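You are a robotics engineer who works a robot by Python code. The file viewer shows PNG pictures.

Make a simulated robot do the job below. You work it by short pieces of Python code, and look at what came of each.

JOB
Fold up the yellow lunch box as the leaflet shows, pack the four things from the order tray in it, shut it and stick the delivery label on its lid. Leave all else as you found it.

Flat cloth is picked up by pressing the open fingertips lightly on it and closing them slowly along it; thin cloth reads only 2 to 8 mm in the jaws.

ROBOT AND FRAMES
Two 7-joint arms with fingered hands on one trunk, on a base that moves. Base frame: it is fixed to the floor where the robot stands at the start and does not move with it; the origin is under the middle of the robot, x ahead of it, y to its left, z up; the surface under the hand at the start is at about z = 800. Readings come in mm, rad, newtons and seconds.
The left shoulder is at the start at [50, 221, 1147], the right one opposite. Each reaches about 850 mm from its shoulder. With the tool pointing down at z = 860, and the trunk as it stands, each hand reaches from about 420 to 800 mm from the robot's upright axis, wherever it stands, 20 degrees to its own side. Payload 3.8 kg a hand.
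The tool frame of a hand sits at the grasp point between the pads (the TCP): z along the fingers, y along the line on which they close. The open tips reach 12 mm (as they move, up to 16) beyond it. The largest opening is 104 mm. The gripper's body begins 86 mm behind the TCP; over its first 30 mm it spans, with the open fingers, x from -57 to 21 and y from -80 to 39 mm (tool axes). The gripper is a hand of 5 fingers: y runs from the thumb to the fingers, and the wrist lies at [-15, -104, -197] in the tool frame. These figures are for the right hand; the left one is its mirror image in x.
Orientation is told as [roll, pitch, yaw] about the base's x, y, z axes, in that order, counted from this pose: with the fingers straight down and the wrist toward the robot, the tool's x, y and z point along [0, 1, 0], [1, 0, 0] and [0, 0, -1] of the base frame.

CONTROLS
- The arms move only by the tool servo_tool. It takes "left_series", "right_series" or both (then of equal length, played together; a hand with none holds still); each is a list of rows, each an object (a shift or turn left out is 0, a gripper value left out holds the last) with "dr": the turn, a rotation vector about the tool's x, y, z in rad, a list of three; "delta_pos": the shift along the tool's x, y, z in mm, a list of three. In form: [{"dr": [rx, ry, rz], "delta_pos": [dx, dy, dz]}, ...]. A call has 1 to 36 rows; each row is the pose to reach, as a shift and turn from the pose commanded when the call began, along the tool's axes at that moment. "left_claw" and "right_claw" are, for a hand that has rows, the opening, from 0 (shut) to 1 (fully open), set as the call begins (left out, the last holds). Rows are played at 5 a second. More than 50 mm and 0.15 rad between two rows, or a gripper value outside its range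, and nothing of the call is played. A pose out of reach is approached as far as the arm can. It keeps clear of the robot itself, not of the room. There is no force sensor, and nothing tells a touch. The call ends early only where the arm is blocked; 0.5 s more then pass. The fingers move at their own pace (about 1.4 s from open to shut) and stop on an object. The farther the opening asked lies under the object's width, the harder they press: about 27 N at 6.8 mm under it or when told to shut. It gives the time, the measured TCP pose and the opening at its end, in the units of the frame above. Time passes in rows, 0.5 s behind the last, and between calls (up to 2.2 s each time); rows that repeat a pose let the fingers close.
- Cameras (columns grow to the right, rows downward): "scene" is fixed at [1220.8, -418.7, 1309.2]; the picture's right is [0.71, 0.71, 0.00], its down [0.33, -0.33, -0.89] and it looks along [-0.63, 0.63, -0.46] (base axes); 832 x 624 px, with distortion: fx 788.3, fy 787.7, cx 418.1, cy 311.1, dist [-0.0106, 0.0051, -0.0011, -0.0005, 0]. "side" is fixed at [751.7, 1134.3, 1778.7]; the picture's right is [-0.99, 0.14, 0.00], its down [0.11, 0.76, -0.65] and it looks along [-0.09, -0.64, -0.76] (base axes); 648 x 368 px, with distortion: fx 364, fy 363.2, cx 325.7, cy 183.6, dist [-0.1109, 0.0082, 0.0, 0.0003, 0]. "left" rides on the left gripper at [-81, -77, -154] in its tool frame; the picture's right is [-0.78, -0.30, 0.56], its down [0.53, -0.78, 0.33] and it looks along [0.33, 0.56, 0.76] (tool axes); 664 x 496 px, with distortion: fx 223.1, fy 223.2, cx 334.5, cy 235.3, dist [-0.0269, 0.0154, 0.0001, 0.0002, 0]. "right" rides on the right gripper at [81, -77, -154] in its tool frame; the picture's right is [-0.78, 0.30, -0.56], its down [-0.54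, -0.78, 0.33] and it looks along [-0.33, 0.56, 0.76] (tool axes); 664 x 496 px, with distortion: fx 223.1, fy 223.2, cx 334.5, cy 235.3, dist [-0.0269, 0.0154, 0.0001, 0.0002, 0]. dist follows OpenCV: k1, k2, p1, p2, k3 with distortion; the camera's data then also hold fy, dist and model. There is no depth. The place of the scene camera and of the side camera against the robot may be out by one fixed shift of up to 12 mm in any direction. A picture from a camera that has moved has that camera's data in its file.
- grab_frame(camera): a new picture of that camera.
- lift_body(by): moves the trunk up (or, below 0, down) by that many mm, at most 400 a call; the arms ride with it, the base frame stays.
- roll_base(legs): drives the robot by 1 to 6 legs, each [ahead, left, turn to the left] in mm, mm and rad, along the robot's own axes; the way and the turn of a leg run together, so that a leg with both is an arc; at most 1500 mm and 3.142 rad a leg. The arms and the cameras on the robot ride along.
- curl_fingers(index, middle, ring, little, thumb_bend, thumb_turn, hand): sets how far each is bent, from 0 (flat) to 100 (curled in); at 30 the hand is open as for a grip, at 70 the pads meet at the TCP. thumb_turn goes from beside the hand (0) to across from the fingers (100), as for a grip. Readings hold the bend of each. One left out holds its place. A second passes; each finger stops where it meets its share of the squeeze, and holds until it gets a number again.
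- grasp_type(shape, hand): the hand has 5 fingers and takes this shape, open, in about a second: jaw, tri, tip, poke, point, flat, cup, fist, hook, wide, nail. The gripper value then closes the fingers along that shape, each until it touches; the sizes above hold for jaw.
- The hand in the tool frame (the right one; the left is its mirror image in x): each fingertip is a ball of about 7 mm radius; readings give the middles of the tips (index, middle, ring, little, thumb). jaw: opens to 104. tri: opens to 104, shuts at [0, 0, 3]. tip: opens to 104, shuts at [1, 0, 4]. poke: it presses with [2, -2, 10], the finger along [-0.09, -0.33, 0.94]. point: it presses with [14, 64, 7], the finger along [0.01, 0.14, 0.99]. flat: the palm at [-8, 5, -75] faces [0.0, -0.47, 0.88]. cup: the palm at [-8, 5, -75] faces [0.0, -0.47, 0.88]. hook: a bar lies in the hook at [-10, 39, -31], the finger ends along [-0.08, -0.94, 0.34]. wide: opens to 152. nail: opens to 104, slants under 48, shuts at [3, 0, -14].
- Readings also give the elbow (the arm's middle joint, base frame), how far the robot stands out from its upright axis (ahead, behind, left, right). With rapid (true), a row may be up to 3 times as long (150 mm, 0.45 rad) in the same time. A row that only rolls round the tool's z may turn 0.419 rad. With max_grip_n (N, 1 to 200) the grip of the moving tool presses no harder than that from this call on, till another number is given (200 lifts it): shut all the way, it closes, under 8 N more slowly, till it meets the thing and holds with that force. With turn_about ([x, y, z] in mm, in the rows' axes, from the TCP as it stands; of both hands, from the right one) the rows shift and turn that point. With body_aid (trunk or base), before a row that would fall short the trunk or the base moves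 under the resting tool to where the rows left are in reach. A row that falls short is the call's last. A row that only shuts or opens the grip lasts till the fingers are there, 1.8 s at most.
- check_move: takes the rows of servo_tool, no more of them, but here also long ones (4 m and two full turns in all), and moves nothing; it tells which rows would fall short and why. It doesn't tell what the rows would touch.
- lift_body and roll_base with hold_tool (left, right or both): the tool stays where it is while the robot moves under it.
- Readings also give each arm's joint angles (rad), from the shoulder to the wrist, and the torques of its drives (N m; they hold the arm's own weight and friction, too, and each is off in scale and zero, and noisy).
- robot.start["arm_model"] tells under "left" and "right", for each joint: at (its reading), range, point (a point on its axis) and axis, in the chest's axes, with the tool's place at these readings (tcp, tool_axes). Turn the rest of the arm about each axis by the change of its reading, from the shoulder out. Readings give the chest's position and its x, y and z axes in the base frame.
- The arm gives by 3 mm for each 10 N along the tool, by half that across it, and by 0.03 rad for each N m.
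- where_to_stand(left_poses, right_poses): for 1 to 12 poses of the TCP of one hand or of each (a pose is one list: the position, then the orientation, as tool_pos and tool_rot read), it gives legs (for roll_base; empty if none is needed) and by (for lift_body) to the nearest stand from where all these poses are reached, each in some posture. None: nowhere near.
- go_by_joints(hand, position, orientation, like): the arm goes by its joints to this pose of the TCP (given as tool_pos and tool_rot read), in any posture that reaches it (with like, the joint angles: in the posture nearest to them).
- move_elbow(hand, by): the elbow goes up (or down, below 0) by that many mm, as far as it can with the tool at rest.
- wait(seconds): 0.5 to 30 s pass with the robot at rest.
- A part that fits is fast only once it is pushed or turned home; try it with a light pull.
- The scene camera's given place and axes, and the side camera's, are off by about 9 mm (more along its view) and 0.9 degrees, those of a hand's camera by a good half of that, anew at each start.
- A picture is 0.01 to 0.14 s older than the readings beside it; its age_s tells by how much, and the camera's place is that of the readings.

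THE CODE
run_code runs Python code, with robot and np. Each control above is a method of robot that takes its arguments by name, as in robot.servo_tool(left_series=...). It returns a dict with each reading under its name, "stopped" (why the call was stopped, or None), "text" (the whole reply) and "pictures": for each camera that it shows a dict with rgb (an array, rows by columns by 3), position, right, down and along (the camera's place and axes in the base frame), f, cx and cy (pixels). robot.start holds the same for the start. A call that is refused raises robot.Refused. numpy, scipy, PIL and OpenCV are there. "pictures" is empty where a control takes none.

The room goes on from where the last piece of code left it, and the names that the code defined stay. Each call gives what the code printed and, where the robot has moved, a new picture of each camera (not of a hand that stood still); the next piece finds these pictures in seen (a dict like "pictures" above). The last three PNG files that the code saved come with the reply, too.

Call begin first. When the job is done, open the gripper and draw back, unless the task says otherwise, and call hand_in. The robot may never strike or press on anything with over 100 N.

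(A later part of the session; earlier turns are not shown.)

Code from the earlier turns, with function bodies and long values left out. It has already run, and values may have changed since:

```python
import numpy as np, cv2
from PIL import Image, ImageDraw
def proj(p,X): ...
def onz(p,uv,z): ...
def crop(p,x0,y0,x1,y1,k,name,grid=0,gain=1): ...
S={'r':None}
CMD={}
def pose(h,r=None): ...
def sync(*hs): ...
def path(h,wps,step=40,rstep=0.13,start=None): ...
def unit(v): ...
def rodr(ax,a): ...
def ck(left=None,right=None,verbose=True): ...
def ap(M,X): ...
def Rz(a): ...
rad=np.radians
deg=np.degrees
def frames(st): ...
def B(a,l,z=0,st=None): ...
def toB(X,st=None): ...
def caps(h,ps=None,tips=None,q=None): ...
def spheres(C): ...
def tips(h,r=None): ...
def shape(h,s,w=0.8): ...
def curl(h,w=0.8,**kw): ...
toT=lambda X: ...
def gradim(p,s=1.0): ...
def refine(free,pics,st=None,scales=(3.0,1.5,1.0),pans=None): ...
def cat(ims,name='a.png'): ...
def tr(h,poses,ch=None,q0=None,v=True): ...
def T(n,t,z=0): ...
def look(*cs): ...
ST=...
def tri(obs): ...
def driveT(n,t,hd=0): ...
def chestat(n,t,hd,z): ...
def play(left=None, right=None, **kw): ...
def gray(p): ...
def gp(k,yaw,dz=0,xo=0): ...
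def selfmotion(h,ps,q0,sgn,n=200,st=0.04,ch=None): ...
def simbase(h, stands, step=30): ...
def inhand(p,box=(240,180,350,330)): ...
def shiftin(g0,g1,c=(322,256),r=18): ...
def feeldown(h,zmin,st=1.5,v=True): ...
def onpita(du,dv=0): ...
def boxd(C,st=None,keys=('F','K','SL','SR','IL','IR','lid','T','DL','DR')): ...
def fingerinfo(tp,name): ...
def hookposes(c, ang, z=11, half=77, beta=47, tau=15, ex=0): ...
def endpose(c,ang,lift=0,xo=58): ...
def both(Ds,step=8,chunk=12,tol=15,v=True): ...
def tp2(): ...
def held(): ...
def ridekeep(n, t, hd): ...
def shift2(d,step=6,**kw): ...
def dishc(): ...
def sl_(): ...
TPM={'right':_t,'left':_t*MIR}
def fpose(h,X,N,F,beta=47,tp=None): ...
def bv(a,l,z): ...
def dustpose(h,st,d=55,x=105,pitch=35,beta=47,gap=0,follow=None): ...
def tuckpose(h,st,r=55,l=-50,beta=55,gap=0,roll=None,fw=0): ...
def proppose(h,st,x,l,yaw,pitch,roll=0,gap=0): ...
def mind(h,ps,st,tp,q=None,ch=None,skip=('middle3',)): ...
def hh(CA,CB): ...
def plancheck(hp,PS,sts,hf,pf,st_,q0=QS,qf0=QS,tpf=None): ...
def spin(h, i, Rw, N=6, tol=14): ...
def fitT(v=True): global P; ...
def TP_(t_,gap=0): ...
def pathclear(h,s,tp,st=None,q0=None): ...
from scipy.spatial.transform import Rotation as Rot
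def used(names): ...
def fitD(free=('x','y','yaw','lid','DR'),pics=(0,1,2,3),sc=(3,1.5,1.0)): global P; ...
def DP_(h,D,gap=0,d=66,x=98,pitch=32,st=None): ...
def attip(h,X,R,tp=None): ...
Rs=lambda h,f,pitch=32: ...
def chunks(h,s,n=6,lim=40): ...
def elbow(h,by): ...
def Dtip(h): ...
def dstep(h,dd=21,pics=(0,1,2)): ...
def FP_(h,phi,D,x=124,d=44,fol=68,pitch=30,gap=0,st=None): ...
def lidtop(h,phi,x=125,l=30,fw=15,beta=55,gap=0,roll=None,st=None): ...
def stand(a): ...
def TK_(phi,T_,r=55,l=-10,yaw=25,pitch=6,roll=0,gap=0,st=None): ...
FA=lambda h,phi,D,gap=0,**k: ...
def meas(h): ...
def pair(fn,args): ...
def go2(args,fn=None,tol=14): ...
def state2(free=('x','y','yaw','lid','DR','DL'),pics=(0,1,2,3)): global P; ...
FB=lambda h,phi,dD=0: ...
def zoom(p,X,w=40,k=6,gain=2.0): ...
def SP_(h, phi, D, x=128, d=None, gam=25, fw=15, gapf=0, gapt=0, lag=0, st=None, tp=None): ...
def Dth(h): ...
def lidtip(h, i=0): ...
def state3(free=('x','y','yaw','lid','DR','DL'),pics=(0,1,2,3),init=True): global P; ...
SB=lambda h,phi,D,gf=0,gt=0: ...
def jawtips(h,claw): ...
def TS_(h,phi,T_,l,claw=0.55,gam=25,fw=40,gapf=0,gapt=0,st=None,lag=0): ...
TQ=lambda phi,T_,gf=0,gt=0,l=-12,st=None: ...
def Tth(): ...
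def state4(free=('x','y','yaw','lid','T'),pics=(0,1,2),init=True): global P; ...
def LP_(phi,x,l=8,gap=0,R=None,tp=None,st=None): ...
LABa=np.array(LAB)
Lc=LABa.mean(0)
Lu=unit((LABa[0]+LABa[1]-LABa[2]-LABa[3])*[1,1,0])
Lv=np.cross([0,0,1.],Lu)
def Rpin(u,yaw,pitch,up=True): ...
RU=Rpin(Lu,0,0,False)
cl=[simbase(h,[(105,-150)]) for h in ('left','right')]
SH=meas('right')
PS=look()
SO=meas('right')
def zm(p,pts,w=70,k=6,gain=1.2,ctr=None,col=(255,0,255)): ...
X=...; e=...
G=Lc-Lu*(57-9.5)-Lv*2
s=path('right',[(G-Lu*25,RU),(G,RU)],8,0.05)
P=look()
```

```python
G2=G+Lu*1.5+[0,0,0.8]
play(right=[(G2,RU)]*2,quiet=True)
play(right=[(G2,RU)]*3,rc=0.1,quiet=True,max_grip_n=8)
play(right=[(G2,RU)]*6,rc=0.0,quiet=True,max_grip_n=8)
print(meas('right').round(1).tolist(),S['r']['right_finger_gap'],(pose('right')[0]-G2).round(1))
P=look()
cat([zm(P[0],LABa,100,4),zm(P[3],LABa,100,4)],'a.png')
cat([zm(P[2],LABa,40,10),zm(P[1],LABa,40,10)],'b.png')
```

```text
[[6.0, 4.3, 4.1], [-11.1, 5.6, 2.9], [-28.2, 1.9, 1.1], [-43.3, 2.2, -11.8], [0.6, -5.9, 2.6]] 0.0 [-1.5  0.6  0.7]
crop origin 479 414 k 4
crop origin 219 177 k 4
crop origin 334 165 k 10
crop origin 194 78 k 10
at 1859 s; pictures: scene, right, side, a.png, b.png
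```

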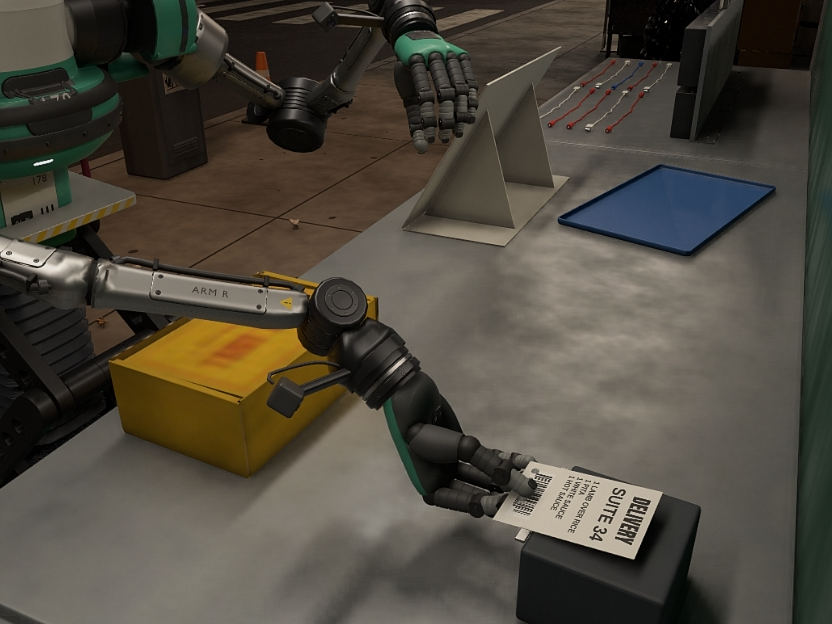

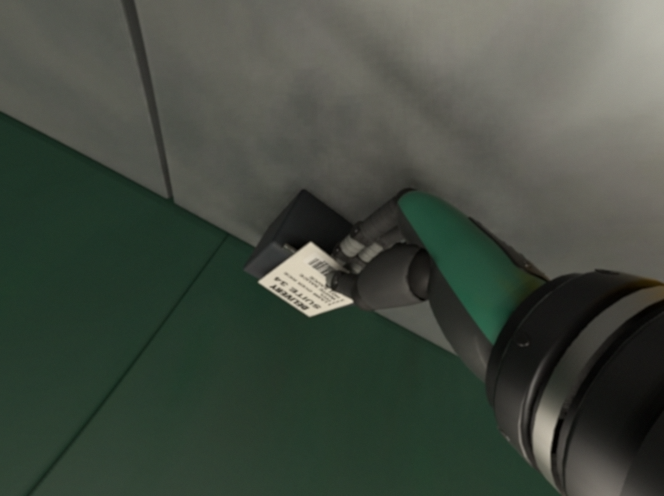

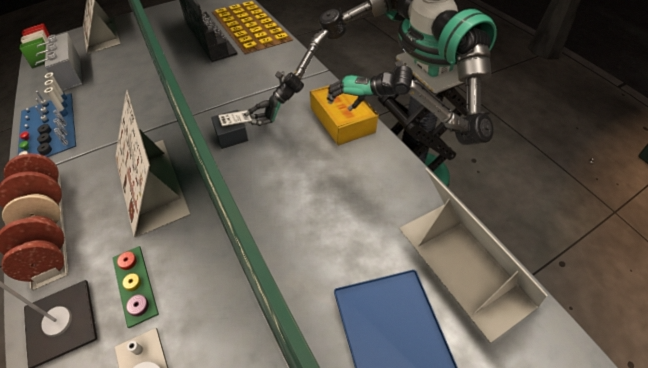

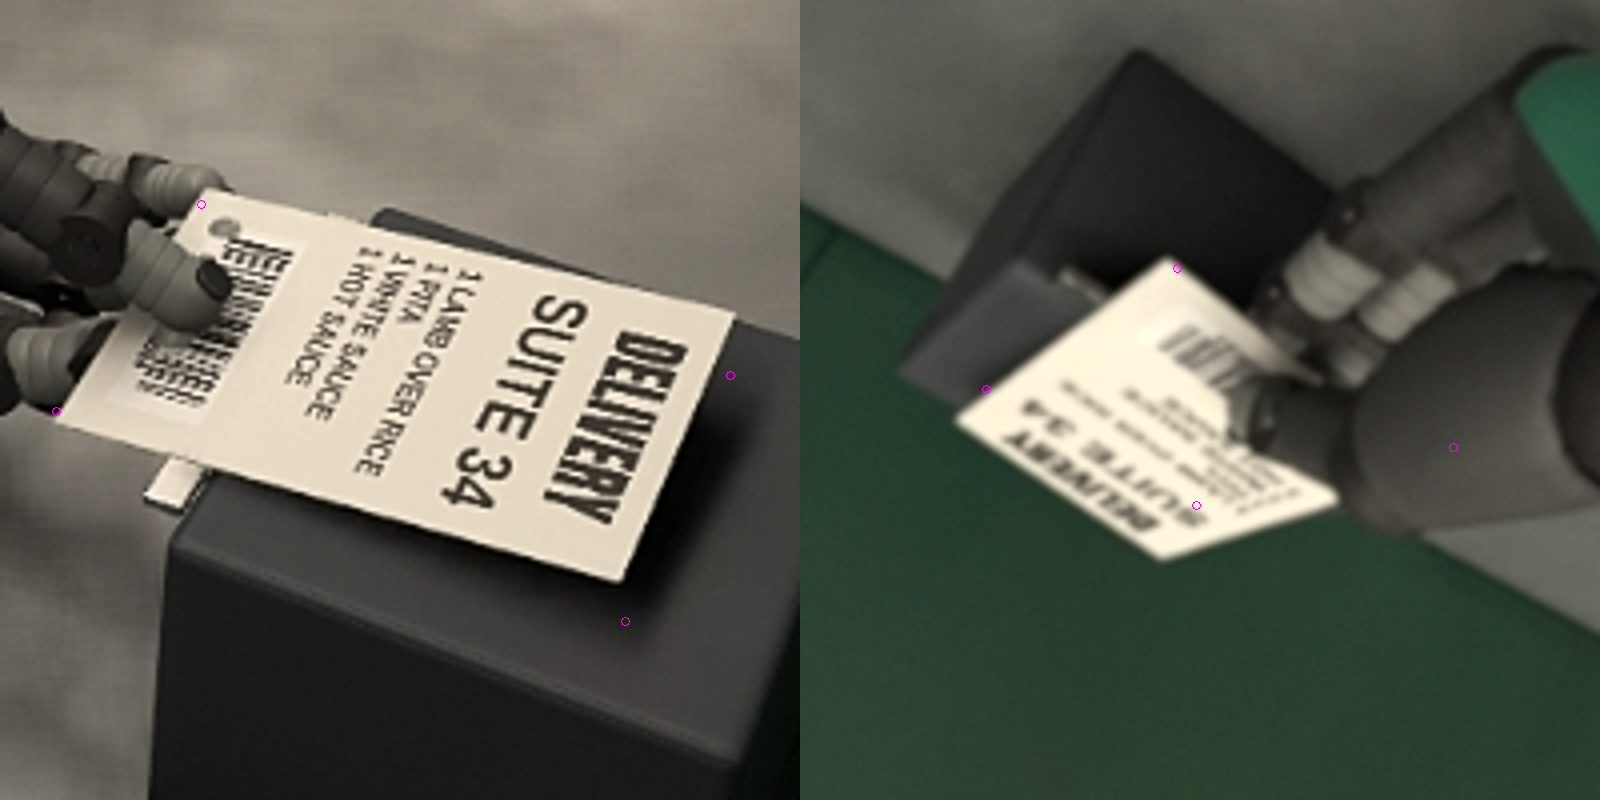

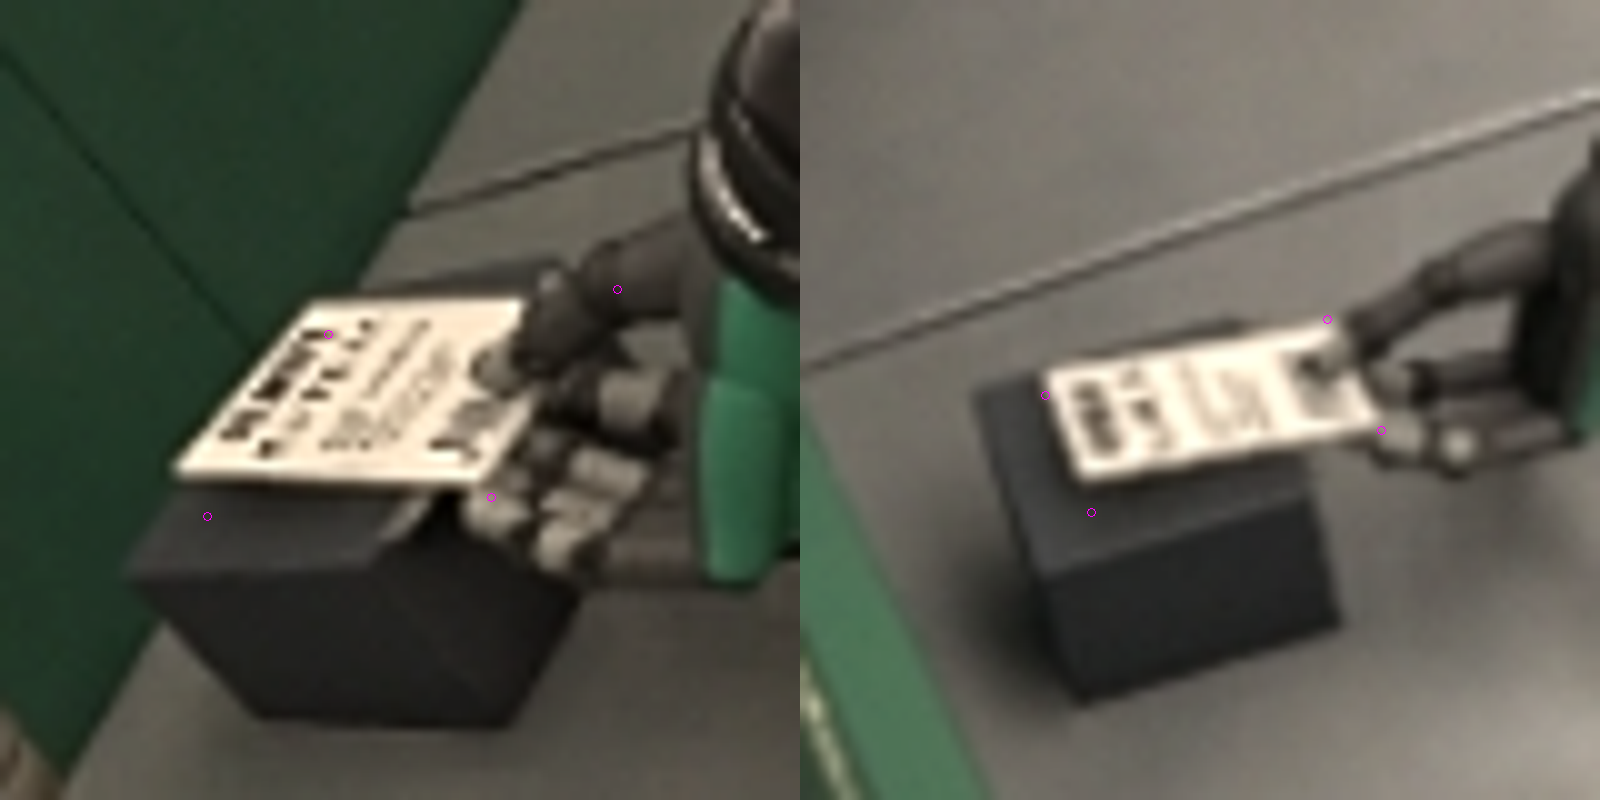

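```python
s=path('right',[(G2+[0,0,15],RU),(G2-Lu*30+[0,0,70],RU)],10,0.05)
assert ck(right=s); play(right=s,quiet=True)
LCOR=np.array([[57,38,0],[57,-38,0],[-57,-38,0],[-57,38,0.]])
def fitlab(c,R,pics,free=(0,1,2,3,4,5),stages=((3.0,4),(2.0,2.5),(1.2,1.2),(1.0,0.5)),n=350):
    f=(np.arange(16)[:,None]+.5)/16
    X0=np.vstack([A+f*(Bb-A) for A,Bb in zip(LCOR,np.roll(LCOR,-1,0))]); D0=np.repeat([unit(Bb-A) for A,Bb in zip(LCOR,np.roll(LCOR,-1,0))],16,0)
    def mk(x): return c+x[:3],Rot.from_rotvec(rad(x[3:])).as_matrix()@R
    rng=np.random.default_rng(0); x=np.zeros(6); msk=np.zeros(6); msk[list(free)]=1
    for s_,sg in stages:
        Gs=[gradim(p,s_) for p in pics]
        def sc(x):
            cc,RR_=mk(x); X=cc+X0@RR_.T; D=D0@RR_.T; tot=0
            for p,(gx,gy) in zip(pics,Gs):
                uv=proj(p,X); dd=proj(p,X+D)-uv; dd/=np.linalg.norm(dd,axis=1)[:,None]+1e-9; u=uv.astype(np.float32)[None]
                ax=cv2.remap(gx,u[...,0],u[...,1],cv2.INTER_LINEAR)[0]; ay=cv2.remap(gy,u[...,0],u[...,1],cv2.INTER_LINEAR)[0]
                gn=np.linalg.norm(ax*-dd[:,1:2]+ay*dd[:,0:1],axis=1); gt=np.linalg.norm(ax*dd[:,0:1]+ay*dd[:,1:2],axis=1); w=np.maximum(gn-1.5*gt,0); tot+=(w/(w+25)).sum()
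            return tot
        best=sc(x)
        for k in range(n):
            y=x+msk*rng.normal(0,sg,6)*(rng.random(6)<0.5); b=sc(y)
            if b>best: best,x=b,y
    print('label fit change',x.round(1),'score',round(best,1))
    return mk(x)
P=look()
ph_,Rh=pose('right')
Rl0=np.array([Lu,Lv,[0,0,1.]]).T; Rl0=rodr(Lv,rad(-7))@rodr(Lu,rad(3))@Rl0
cl0=ph_+Rl0[:,0]*46+Lv*2+[0,0,1]
cL,RL_=fitlab(cl0,Rl0,[P[0],P[2],P[3]])
HL=((cL-ph_)@Rh,Rh.T@RL_); print('in tool',HL[0].round(1),HL[1].round(3))
pts=cL+LCOR@RL_.T
cat([zm(P[0],pts,100,4),zm(P[3],pts,100,4)],'a.png')
cat([zm(P[2],pts,40,10),zm(P[1],pts,40,10)],'b.png')
```

```text
label fit change [ 1.9 -3.1 -2.2  3.4  3.5 -0.5] score 93.2
in tool [ 1.6 -4.6 46.7] [[ 0.  -1.   0.1]
 [-0.1 -0.1 -1. ]
 [ 1.   0.  -0.1]]
crop origin 450 327 k 4
crop origin 215 180 k 4
crop origin 327 143 k 10
crop origin 198 60 k 10
at 1861 s; pictures: scene, right, side, a.png, b.png
```

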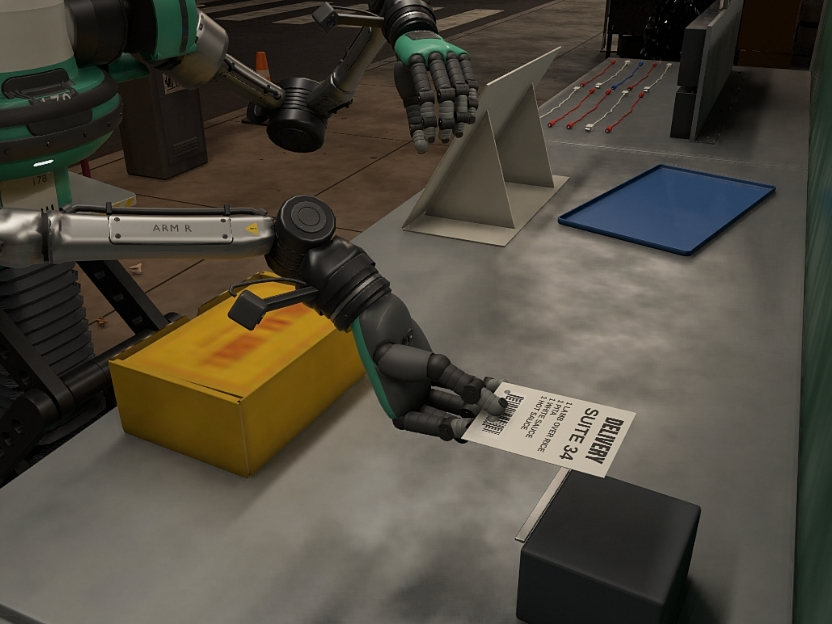

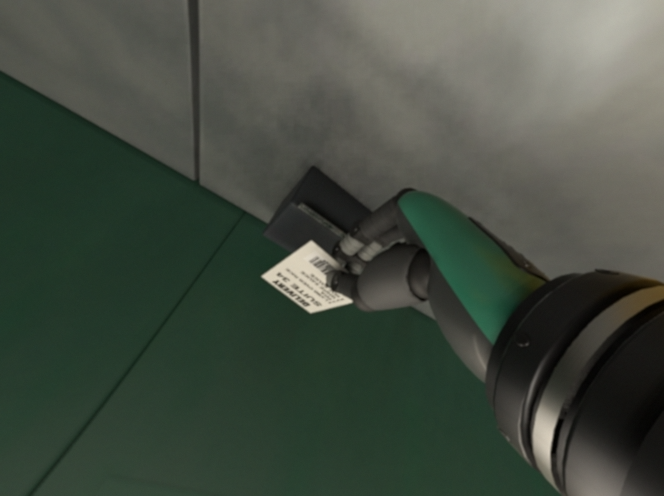

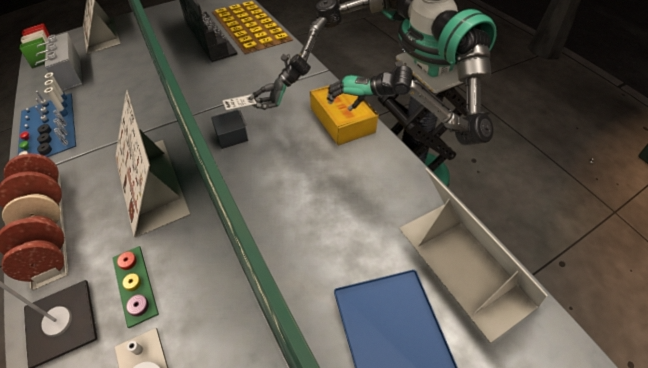

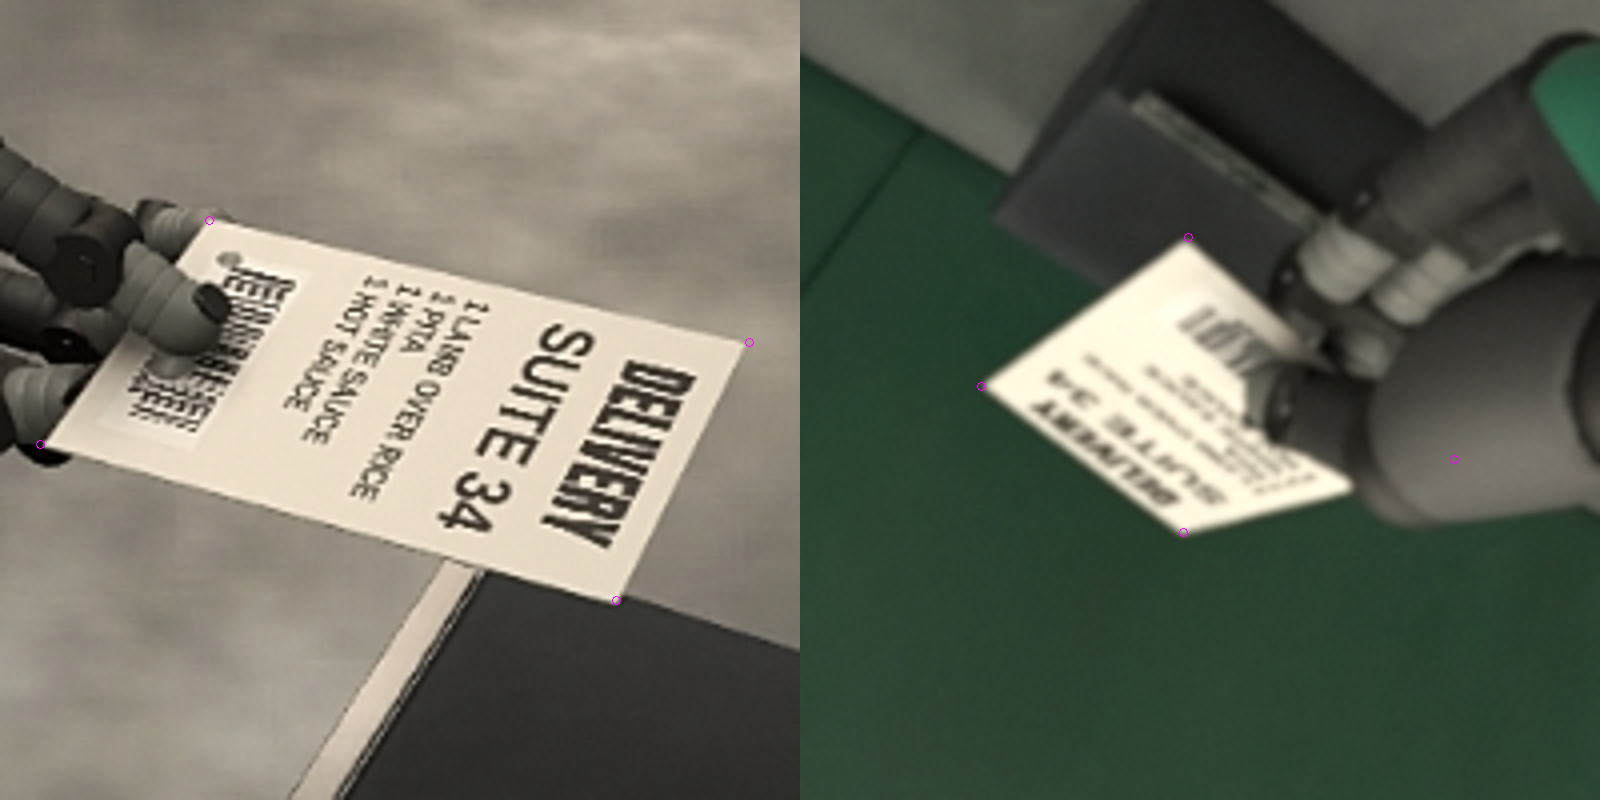

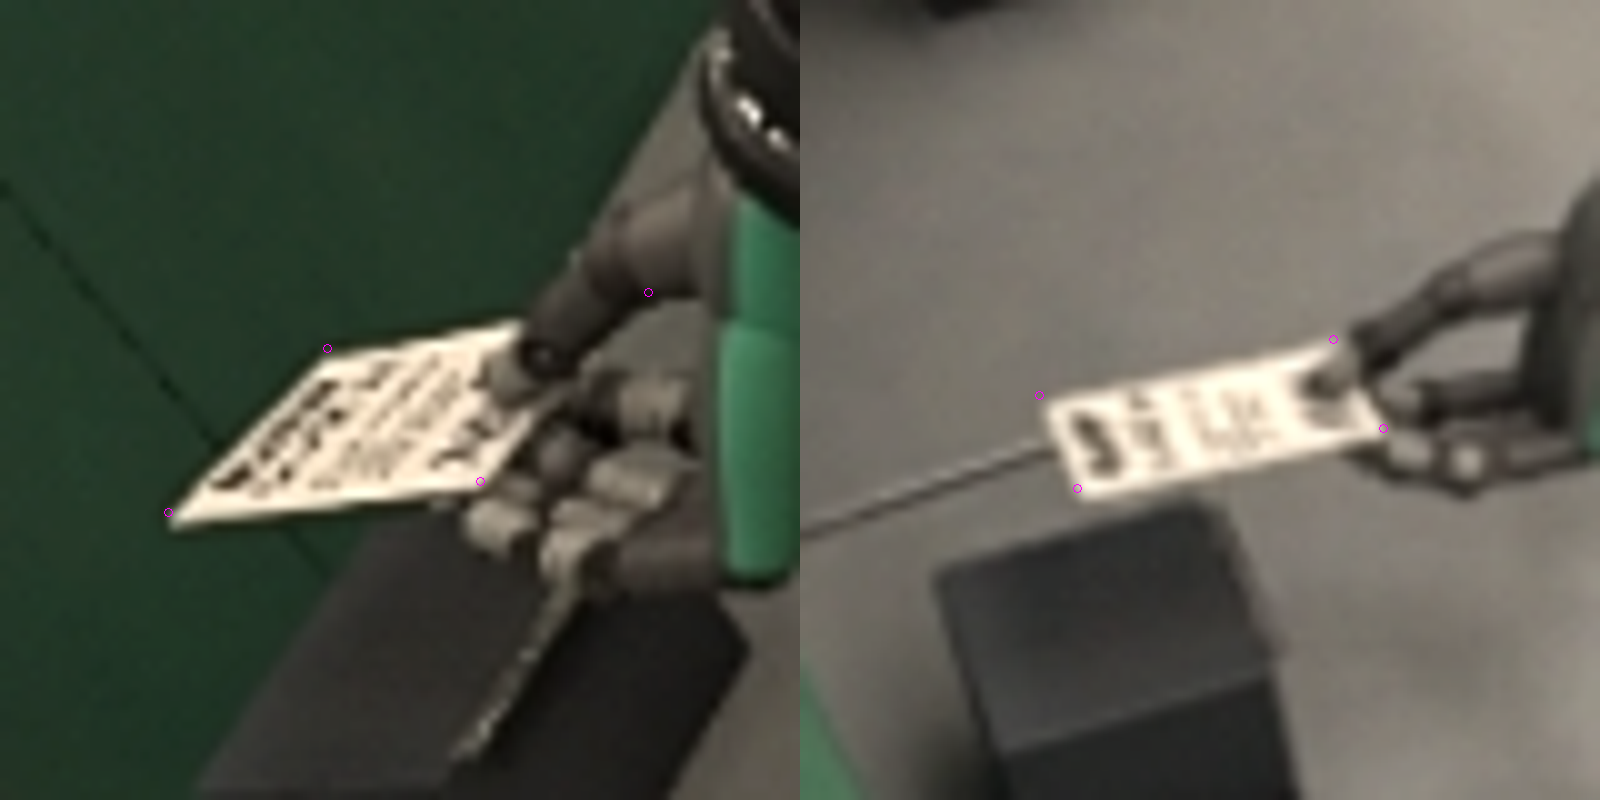

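```python
SHL=meas('right')
def labpose(tilt,h=0.5,da=0,dl=0,HL_=None,dyaw=0):
    HL_=HL_ or HL; M=frames(ST)['lid']; far=ap(M,[84.5-57-da,-19+dl,-1.2-h])
    u=Rz(rad(dyaw))@bv(1,0,0); v=np.cross([0,0,1.],u); Rl_=rodr(v,rad(tilt))@np.array([u,v,[0,0,1.]]).T; c=far-Rl_[:,0]*57
    R=Rl_@HL_[1].T; return c-R@HL_[0],R
print(toB(ap(frames(ST)['lid'],[27.5,0,-1.2])),toB(ap(frames(ST)['lid'],[141.5,0,-1.2])))
for tilt in (14,17,20,24,28):
    p_,R_=labpose(tilt); print(tilt,toB(p_).round(0),boxd(caps('right',(p_,R_),SHL),ST,('F','lid','SR')))
def pinpose(h,X,yaw=45,pitch=35,beta=55):
    sg=1 if h=='right' else -1
    F=bv(np.cos(rad(yaw)),sg*np.sin(rad(yaw)),0); return fpose(h,X,np.array([0,0,-1.]),F,beta)
for a,l in ((-560,-60),(-620,-60),(-680,-60),(-620,0),(-620,60)):
    q_=toT(B(a,l,0)); 
    for z in (1190,1250):
        ch=chestat(q_[0],q_[1],-4,z); ps_=[labpose(20,80),labpose(20),(labpose(20)[0]+bv(-50,0,-10),labpose(20)[1])]
        W,M_,Q=tr('right',ps_,ch,S['r']['right_joint angles'],v=False)
        W2,M2,Q2=tr('left',[pinpose('left',B(47,-10,98),55,beta=65),pinpose('left',B(-40,-19,98),55,beta=65)],ch,[0.6,0.6,-0.4,1.5,1.3,-0.8,-0.3],v=False)
        print(a,l,z,round(W,1),round(M_,2),Q[1].round(1).tolist(),'|',round(W2,1),round(M2,2),Q2[0].round(1).tolist())
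```

```text
[57.   0.  88.4] [-57.   -0.   86.4]
14 [-44. -18. 113.] {'F': (-6.5, 'middle1'), 'lid': (-2.7, 'middle1'), 'SR': (90.8, 'index1')}
17 [-43. -18. 119.] {'F': (0.1, 'middle1'), 'lid': (3.4, 'middle1'), 'SR': (92.0, 'index1')}
20 [-41. -18. 124.] {'F': (7.4, 'middle1'), 'lid': (10.3, 'middle1'), 'SR': (93.6, 'index1')}
24 [-38. -18. 130.] {'F': (17.2, 'middle1'), 'lid': (19.7, 'middle1'), 'SR': (96.5, 'index1')}
28 [-35. -18. 137.] {'F': (27.0, 'middle1'), 'lid': (29.2, 'middle1'), 'SR': (99.9, 'index1')}
-560 -60 1190 0.0 0.4 [1.6, 0.2, -1.7, 1.7, 1.0, -1.5, -1.7] | 0.0 0.53 [0.5, 0.6, -0.5, 1.6, 1.4, -0.8, -0.7]
-560 -60 1250 0.0 0.47 [1.4, 0.2, -1.7, 1.6, 0.8, -1.4, -1.7] | 0.0 0.73 [0.5, 0.5, -0.5, 1.4, 1.4, -0.8, -1.0]
-620 -60 1190 0.0 0.48 [1.5, 0.2, -1.7, 1.5, 1.0, -1.4, -1.8] | 0.0 0.77 [0.7, 0.5, -0.5, 1.3, 1.4, -0.9, -0.9]
-620 -60 1250 0.0 0.52 [1.3, 0.1, -1.7, 1.3, 0.8, -1.3, -1.9] | 0.0 0.77 [0.7, 0.4, -0.5, 1.1, 1.5, -0.8, -1.1]
-680 -60 1190 0.0 0.47 [1.5, 0.1, -1.6, 1.2, 1.0, -1.3, -2.0] | 0.0 0.72 [0.9, 0.3, -0.5, 0.9, 1.5, -0.9, -1.1]
-680 -60 1250 0.0 0.39 [1.3, -0.0, -1.6, 1.0, 0.9, -1.2, -2.1] | 0.1 0.41 [1.0, 0.2, -0.5, 0.4, 1.6, -0.9, -1.5]
-620 0 1190 0.0 0.49 [1.5, 0.4, -1.7, 1.6, 0.9, -1.4, -1.9] | 0.0 0.77 [0.8, 0.4, -0.6, 1.3, 1.3, -0.8, -0.8]
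-620 0 1250 0.0 0.58 [1.3, 0.3, -1.7, 1.5, 0.8, -1.3, -1.9] | 0.0 0.69 [0.7, 0.3, -0.6, 1.1, 1.4, -0.7, -1.0]
-620 60 1190 0.0 0.52 [1.5, 0.5, -1.7, 1.7, 0.9, -1.4, -1.9] | 0.0 0.7 [0.8, 0.3, -0.7, 1.3, 1.2, -0.7, -0.6]
-620 60 1250 0.0 0.62 [1.3, 0.5, -1.7, 1.6, 0.8, -1.3, -2.0] | 0.0 0.6 [0.8, 0.2, -0.7, 1.0, 1.3, -0.7, -0.9]
at 1861 s; pictures: none, as the robot has not moved
```

```python
p_,R_=CMD['right']
s=path('right',[(p_+[0,0,95]-Lu*20,R_)],15,0.05); assert ck(right=s); play(right=s,quiet=True)
n_,t_=stand(-565)
cl=[simbase(h,[(n_,t_)]) for h in ('left','right')]; print(cl)
assert all(v[0]>50 for c in cl for v in c.values())
driveT(n_,t_,ST['yaw']-21.2); sync()
shape('left','flat'); curl('left',middle=22); curl('left',index=4,ring=4,little=0)
TPM['left']=meas('left')
def labnow(pics=(0,2,3),show=True):
    global P,HL,cL,RL_
    P=look(); ph_,Rh=pose('right')
    cL,RL_=fitlab(ph_+Rh@HL[0],Rh@HL[1],[P[i] for i in pics],stages=((3.0,2.5),(2.0,1.5),(1.2,1.0),(1.0,0.5)))
    HL=((cL-ph_)@Rh,Rh.T@RL_); pts=cL+LCOR@RL_.T
    print('in tool',HL[0].round(1),'pitch up %.1f roll %.1f'%(deg(np.arcsin(-HL[1][1,0])),deg(np.arcsin(-HL[1][1,1]))),'corners in box frame',[toB(x).round(1).tolist() for x in pts])
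    if show: cat([zm(P[0],pts,100,4),zm(P[3],pts,100,4)],'a.png'); cat([zm(P[2],pts,80,5),zm(P[1],pts,40,10)],'b.png')
labnow()
```

```text
[{'leaf': (198, 'wristj'), 'table': (171, 'elbow'), 'wall': (427, 'little3'), 'printer': (409, 'middle3'), 'box': (176, 'thumb3')}, {'leaf': (580, 'wristj'), 'table': (196, 'palm'), 'wall': (290, 'middle3'), 'printer': (175, 'middle2'), 'box': (108, 'palm')}]
base [-9.4, -163.6, 0.299]
(array([ -67.9, -149.1]), np.float64(-4.068561925588387)) None
left [1.0, 22.0, 0.0, 1.0, 74.0, 6.0] [[-12.4, 95.8, -23.8], [11.0, 73.6, 2.5], [33.2, 97.6, -24.1], [55.9, 74.8, -36.3], [-39.4, 56.6, -46.8]]
left [4.0, 22.0, 4.0, 1.0, 74.0, 6.0] [[-10.9, 92.0, -20.1], [11.0, 73.6, 2.5], [31.2, 92.3, -19.8], [55.9, 74.8, -36.3], [-39.4, 56.6, -46.8]]
label fit change [ 1.4  2.3 -0.4  1.6  1.   1.6] score 96.8
in tool [-0.2 -4.2 48.6] pitch up 4.2 roll 9.2 corners in box frame [[249.9, -80.8, 255.2], [249.4, -155.8, 243.2], [135.6, -153.7, 235.4], [136.2, -78.7, 247.4]]
crop origin 230 171 k 4
crop origin 215 180 k 4
crop origin 268 73 k 5
crop origin 242 24 k 10
at 1871 s; pictures: scene, right, left, side, a.png, b.png
```

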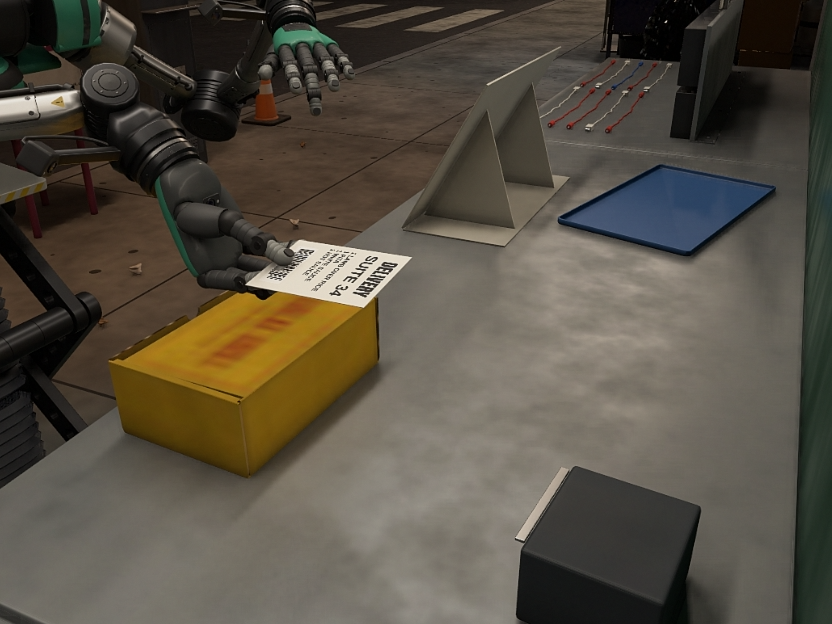

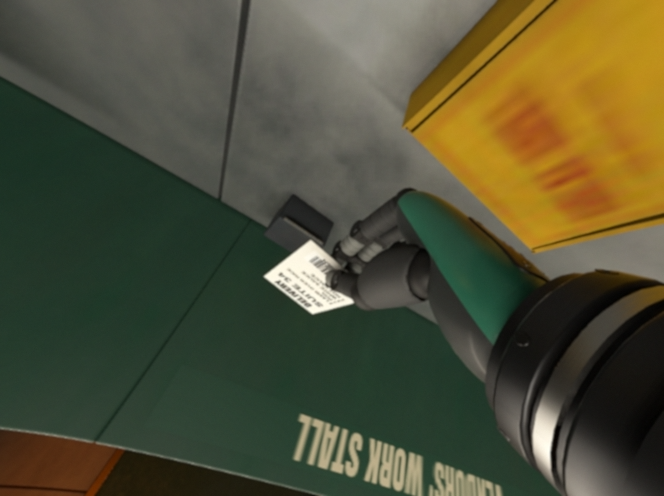

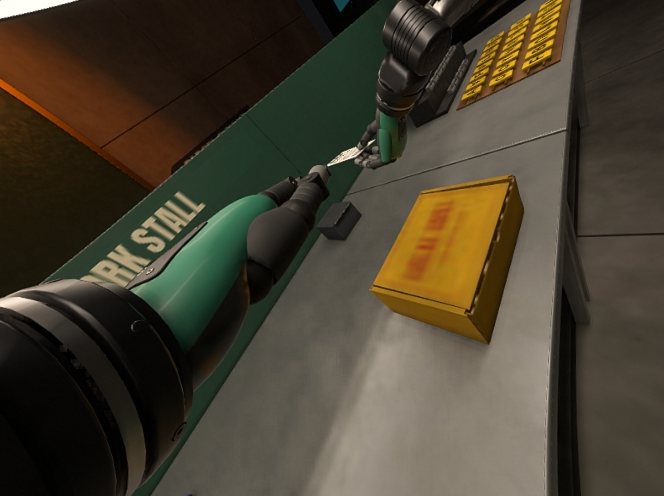

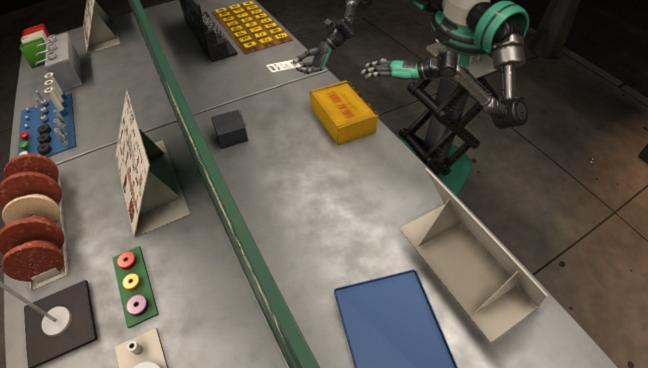

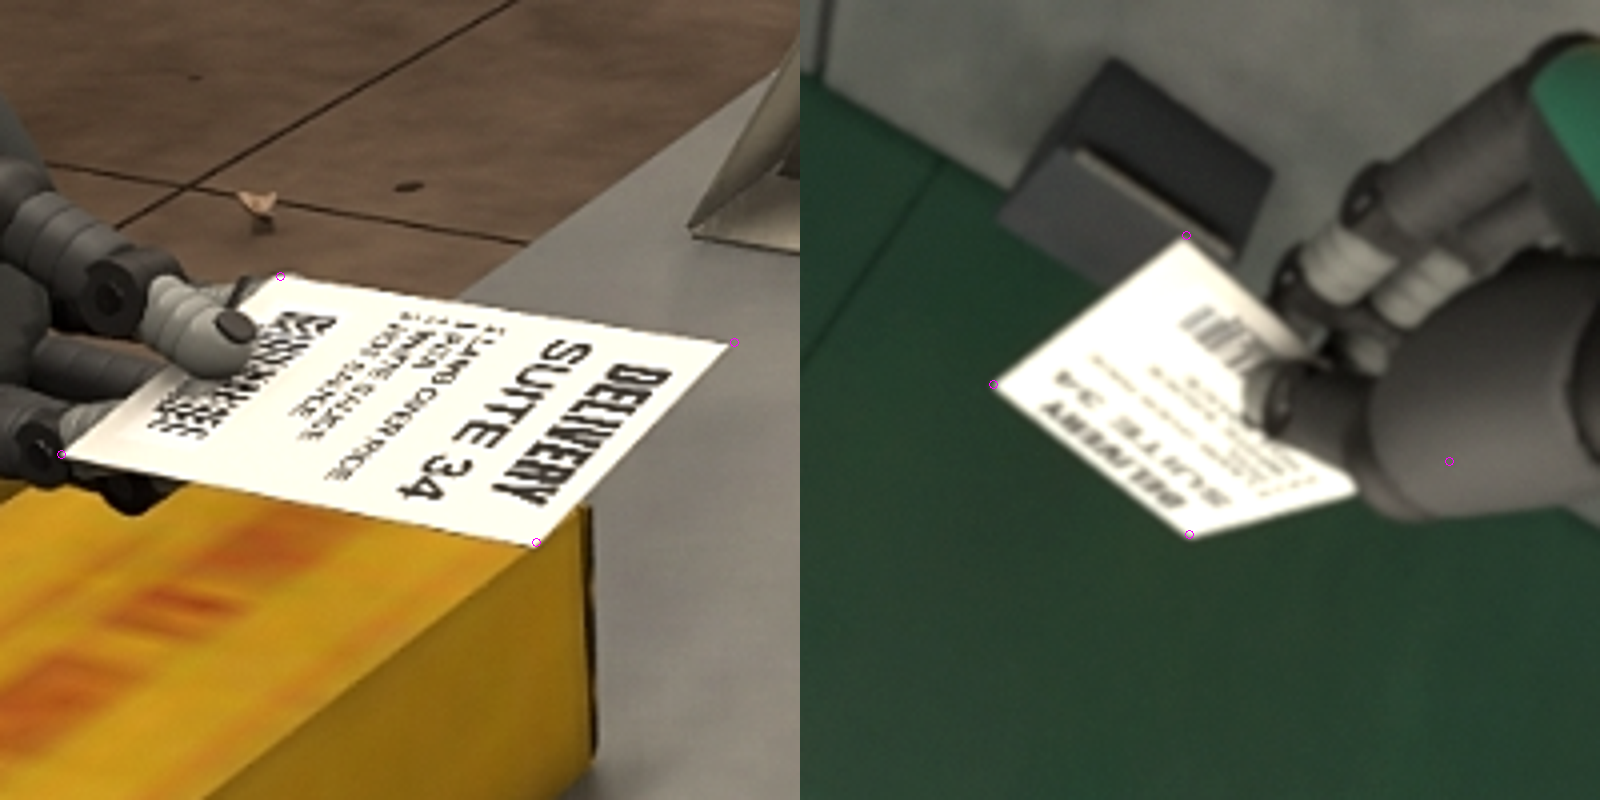

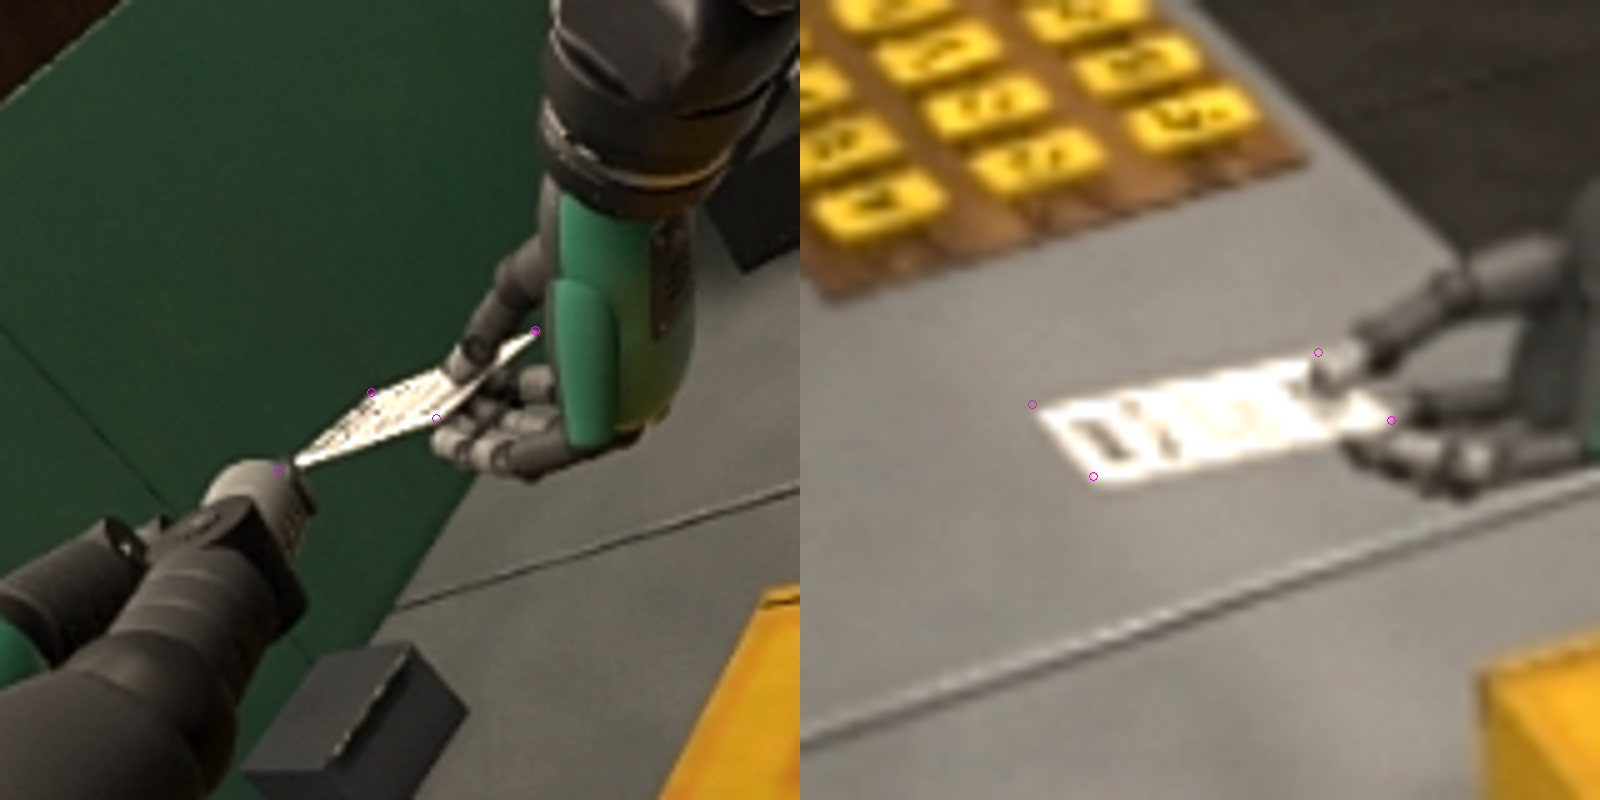

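```python
def hhd(CL,CR):
    A=spheres(CL); Bq=spheres(CR); D=np.linalg.norm(A[0][:,None]-Bq[0][None],axis=2)-A[1][:,None]-Bq[1][None]; i,j=np.unravel_index(D.argmin(),D.shape)
    return round(float(D[i,j]),1),A[2][i],Bq[2][j]
SHL=meas('right')
sR=path('right',[labpose(21,120),labpose(21,20)],20,0.07)
assert pathclear('right',sR,SHL)>15 and ck(right=sR+[labpose(21,0)])
PIN=lambda X: pinpose('left',X,68,beta=65)
pp=PIN(B(46,-14,101))
print('hand-hand at pin',hhd(caps('left',pp,TPM['left']),caps('right',labpose(21),SHL)),boxd(caps('left',pp,TPM['left']),ST,('lid','SL','K')))
Ml=frames(ST)['lid']; print([toB(pp[0]+pp[1]@t).round(0).tolist() for t in TPM['left']])
sL=path('left',[PIN(B(46,110,200)),PIN(B(46,70,150))],20,0.08)
assert pathclear('left',sL,TPM['left'])>25 and ck(left=sL+[PIN(B(46,20,130)),pp])
chunks('right',sR,10); chunks('left',sL,10)
P=look(); refine(['x','y','yaw'],P,scales=(3,1.5,1.0))
labnow()
```

```text
right ik [0.0, 0.0, 2.0] box (29.8, 'F', 'middle1', 15) {'leaf': (509, 'wristj'), 'table': (134, 'palm'), 'wall': (445, 'middle3'), 'printer': (293, 'index3')}
hand-hand at pin (10.9, 'thumb2', 'ring3') {'lid': (6.8, 'middle3'), 'SL': (53.5, 'thumb1'), 'K': (33.5, 'middle3')}
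[[28.0, -29.0, 129.0], [46.0, -14.0, 101.0], [68.0, -13.0, 129.0], [82.0, 17.0, 137.0], [-14.0, 1.0, 138.0]]
left ik [0.0, 0.0, 6.0] box (55.8, 'lid', 'middle3', 10) {'leaf': (165, 'wristj'), 'table': (187, 'fore'), 'wall': (475, 'little3'), 'printer': (344, 'ring3')}
0 [1.6, 0.4, -1.4, 1.9, 1.0, -1.7, -1.9] {'box': (129, 'middle1')}
10 [1.5, 0.4, -1.5, 1.8, 0.9, -1.6, -1.8] {'table': (135, 'palm'), 'box': (29, 'middle1')}
0 [0.7, 0.5, -0.3, 1.5, 1.5, -1.2, -1.0] {'box': (69, 'middle3')}
10 [0.7, 0.5, -0.3, 1.5, 1.5, -1.2, -1.0] {'box': (58, 'middle3')}
fit {'x': 529.5, 'y': 1.1, 'yaw': 17.1} score 659
label fit change [-0.9  0.1 -0.8 -2.8 -0.5  1.7] score 86.7
in tool [-0.7 -3.2 48.2] pitch up 3.9 roll 6.0 corners in box frame [[52.7, 19.5, 106.4], [54.9, -56.4, 109.8], [-51.3, -57.5, 151.3], [-53.5, 18.4, 147.8]]
crop origin 137 202 k 4
crop origin 218 179 k 4
crop origin 289 88 k 5
crop origin 300 51 k 10
at 1878 s; pictures: scene, right, left, side, a.png, b.png
```

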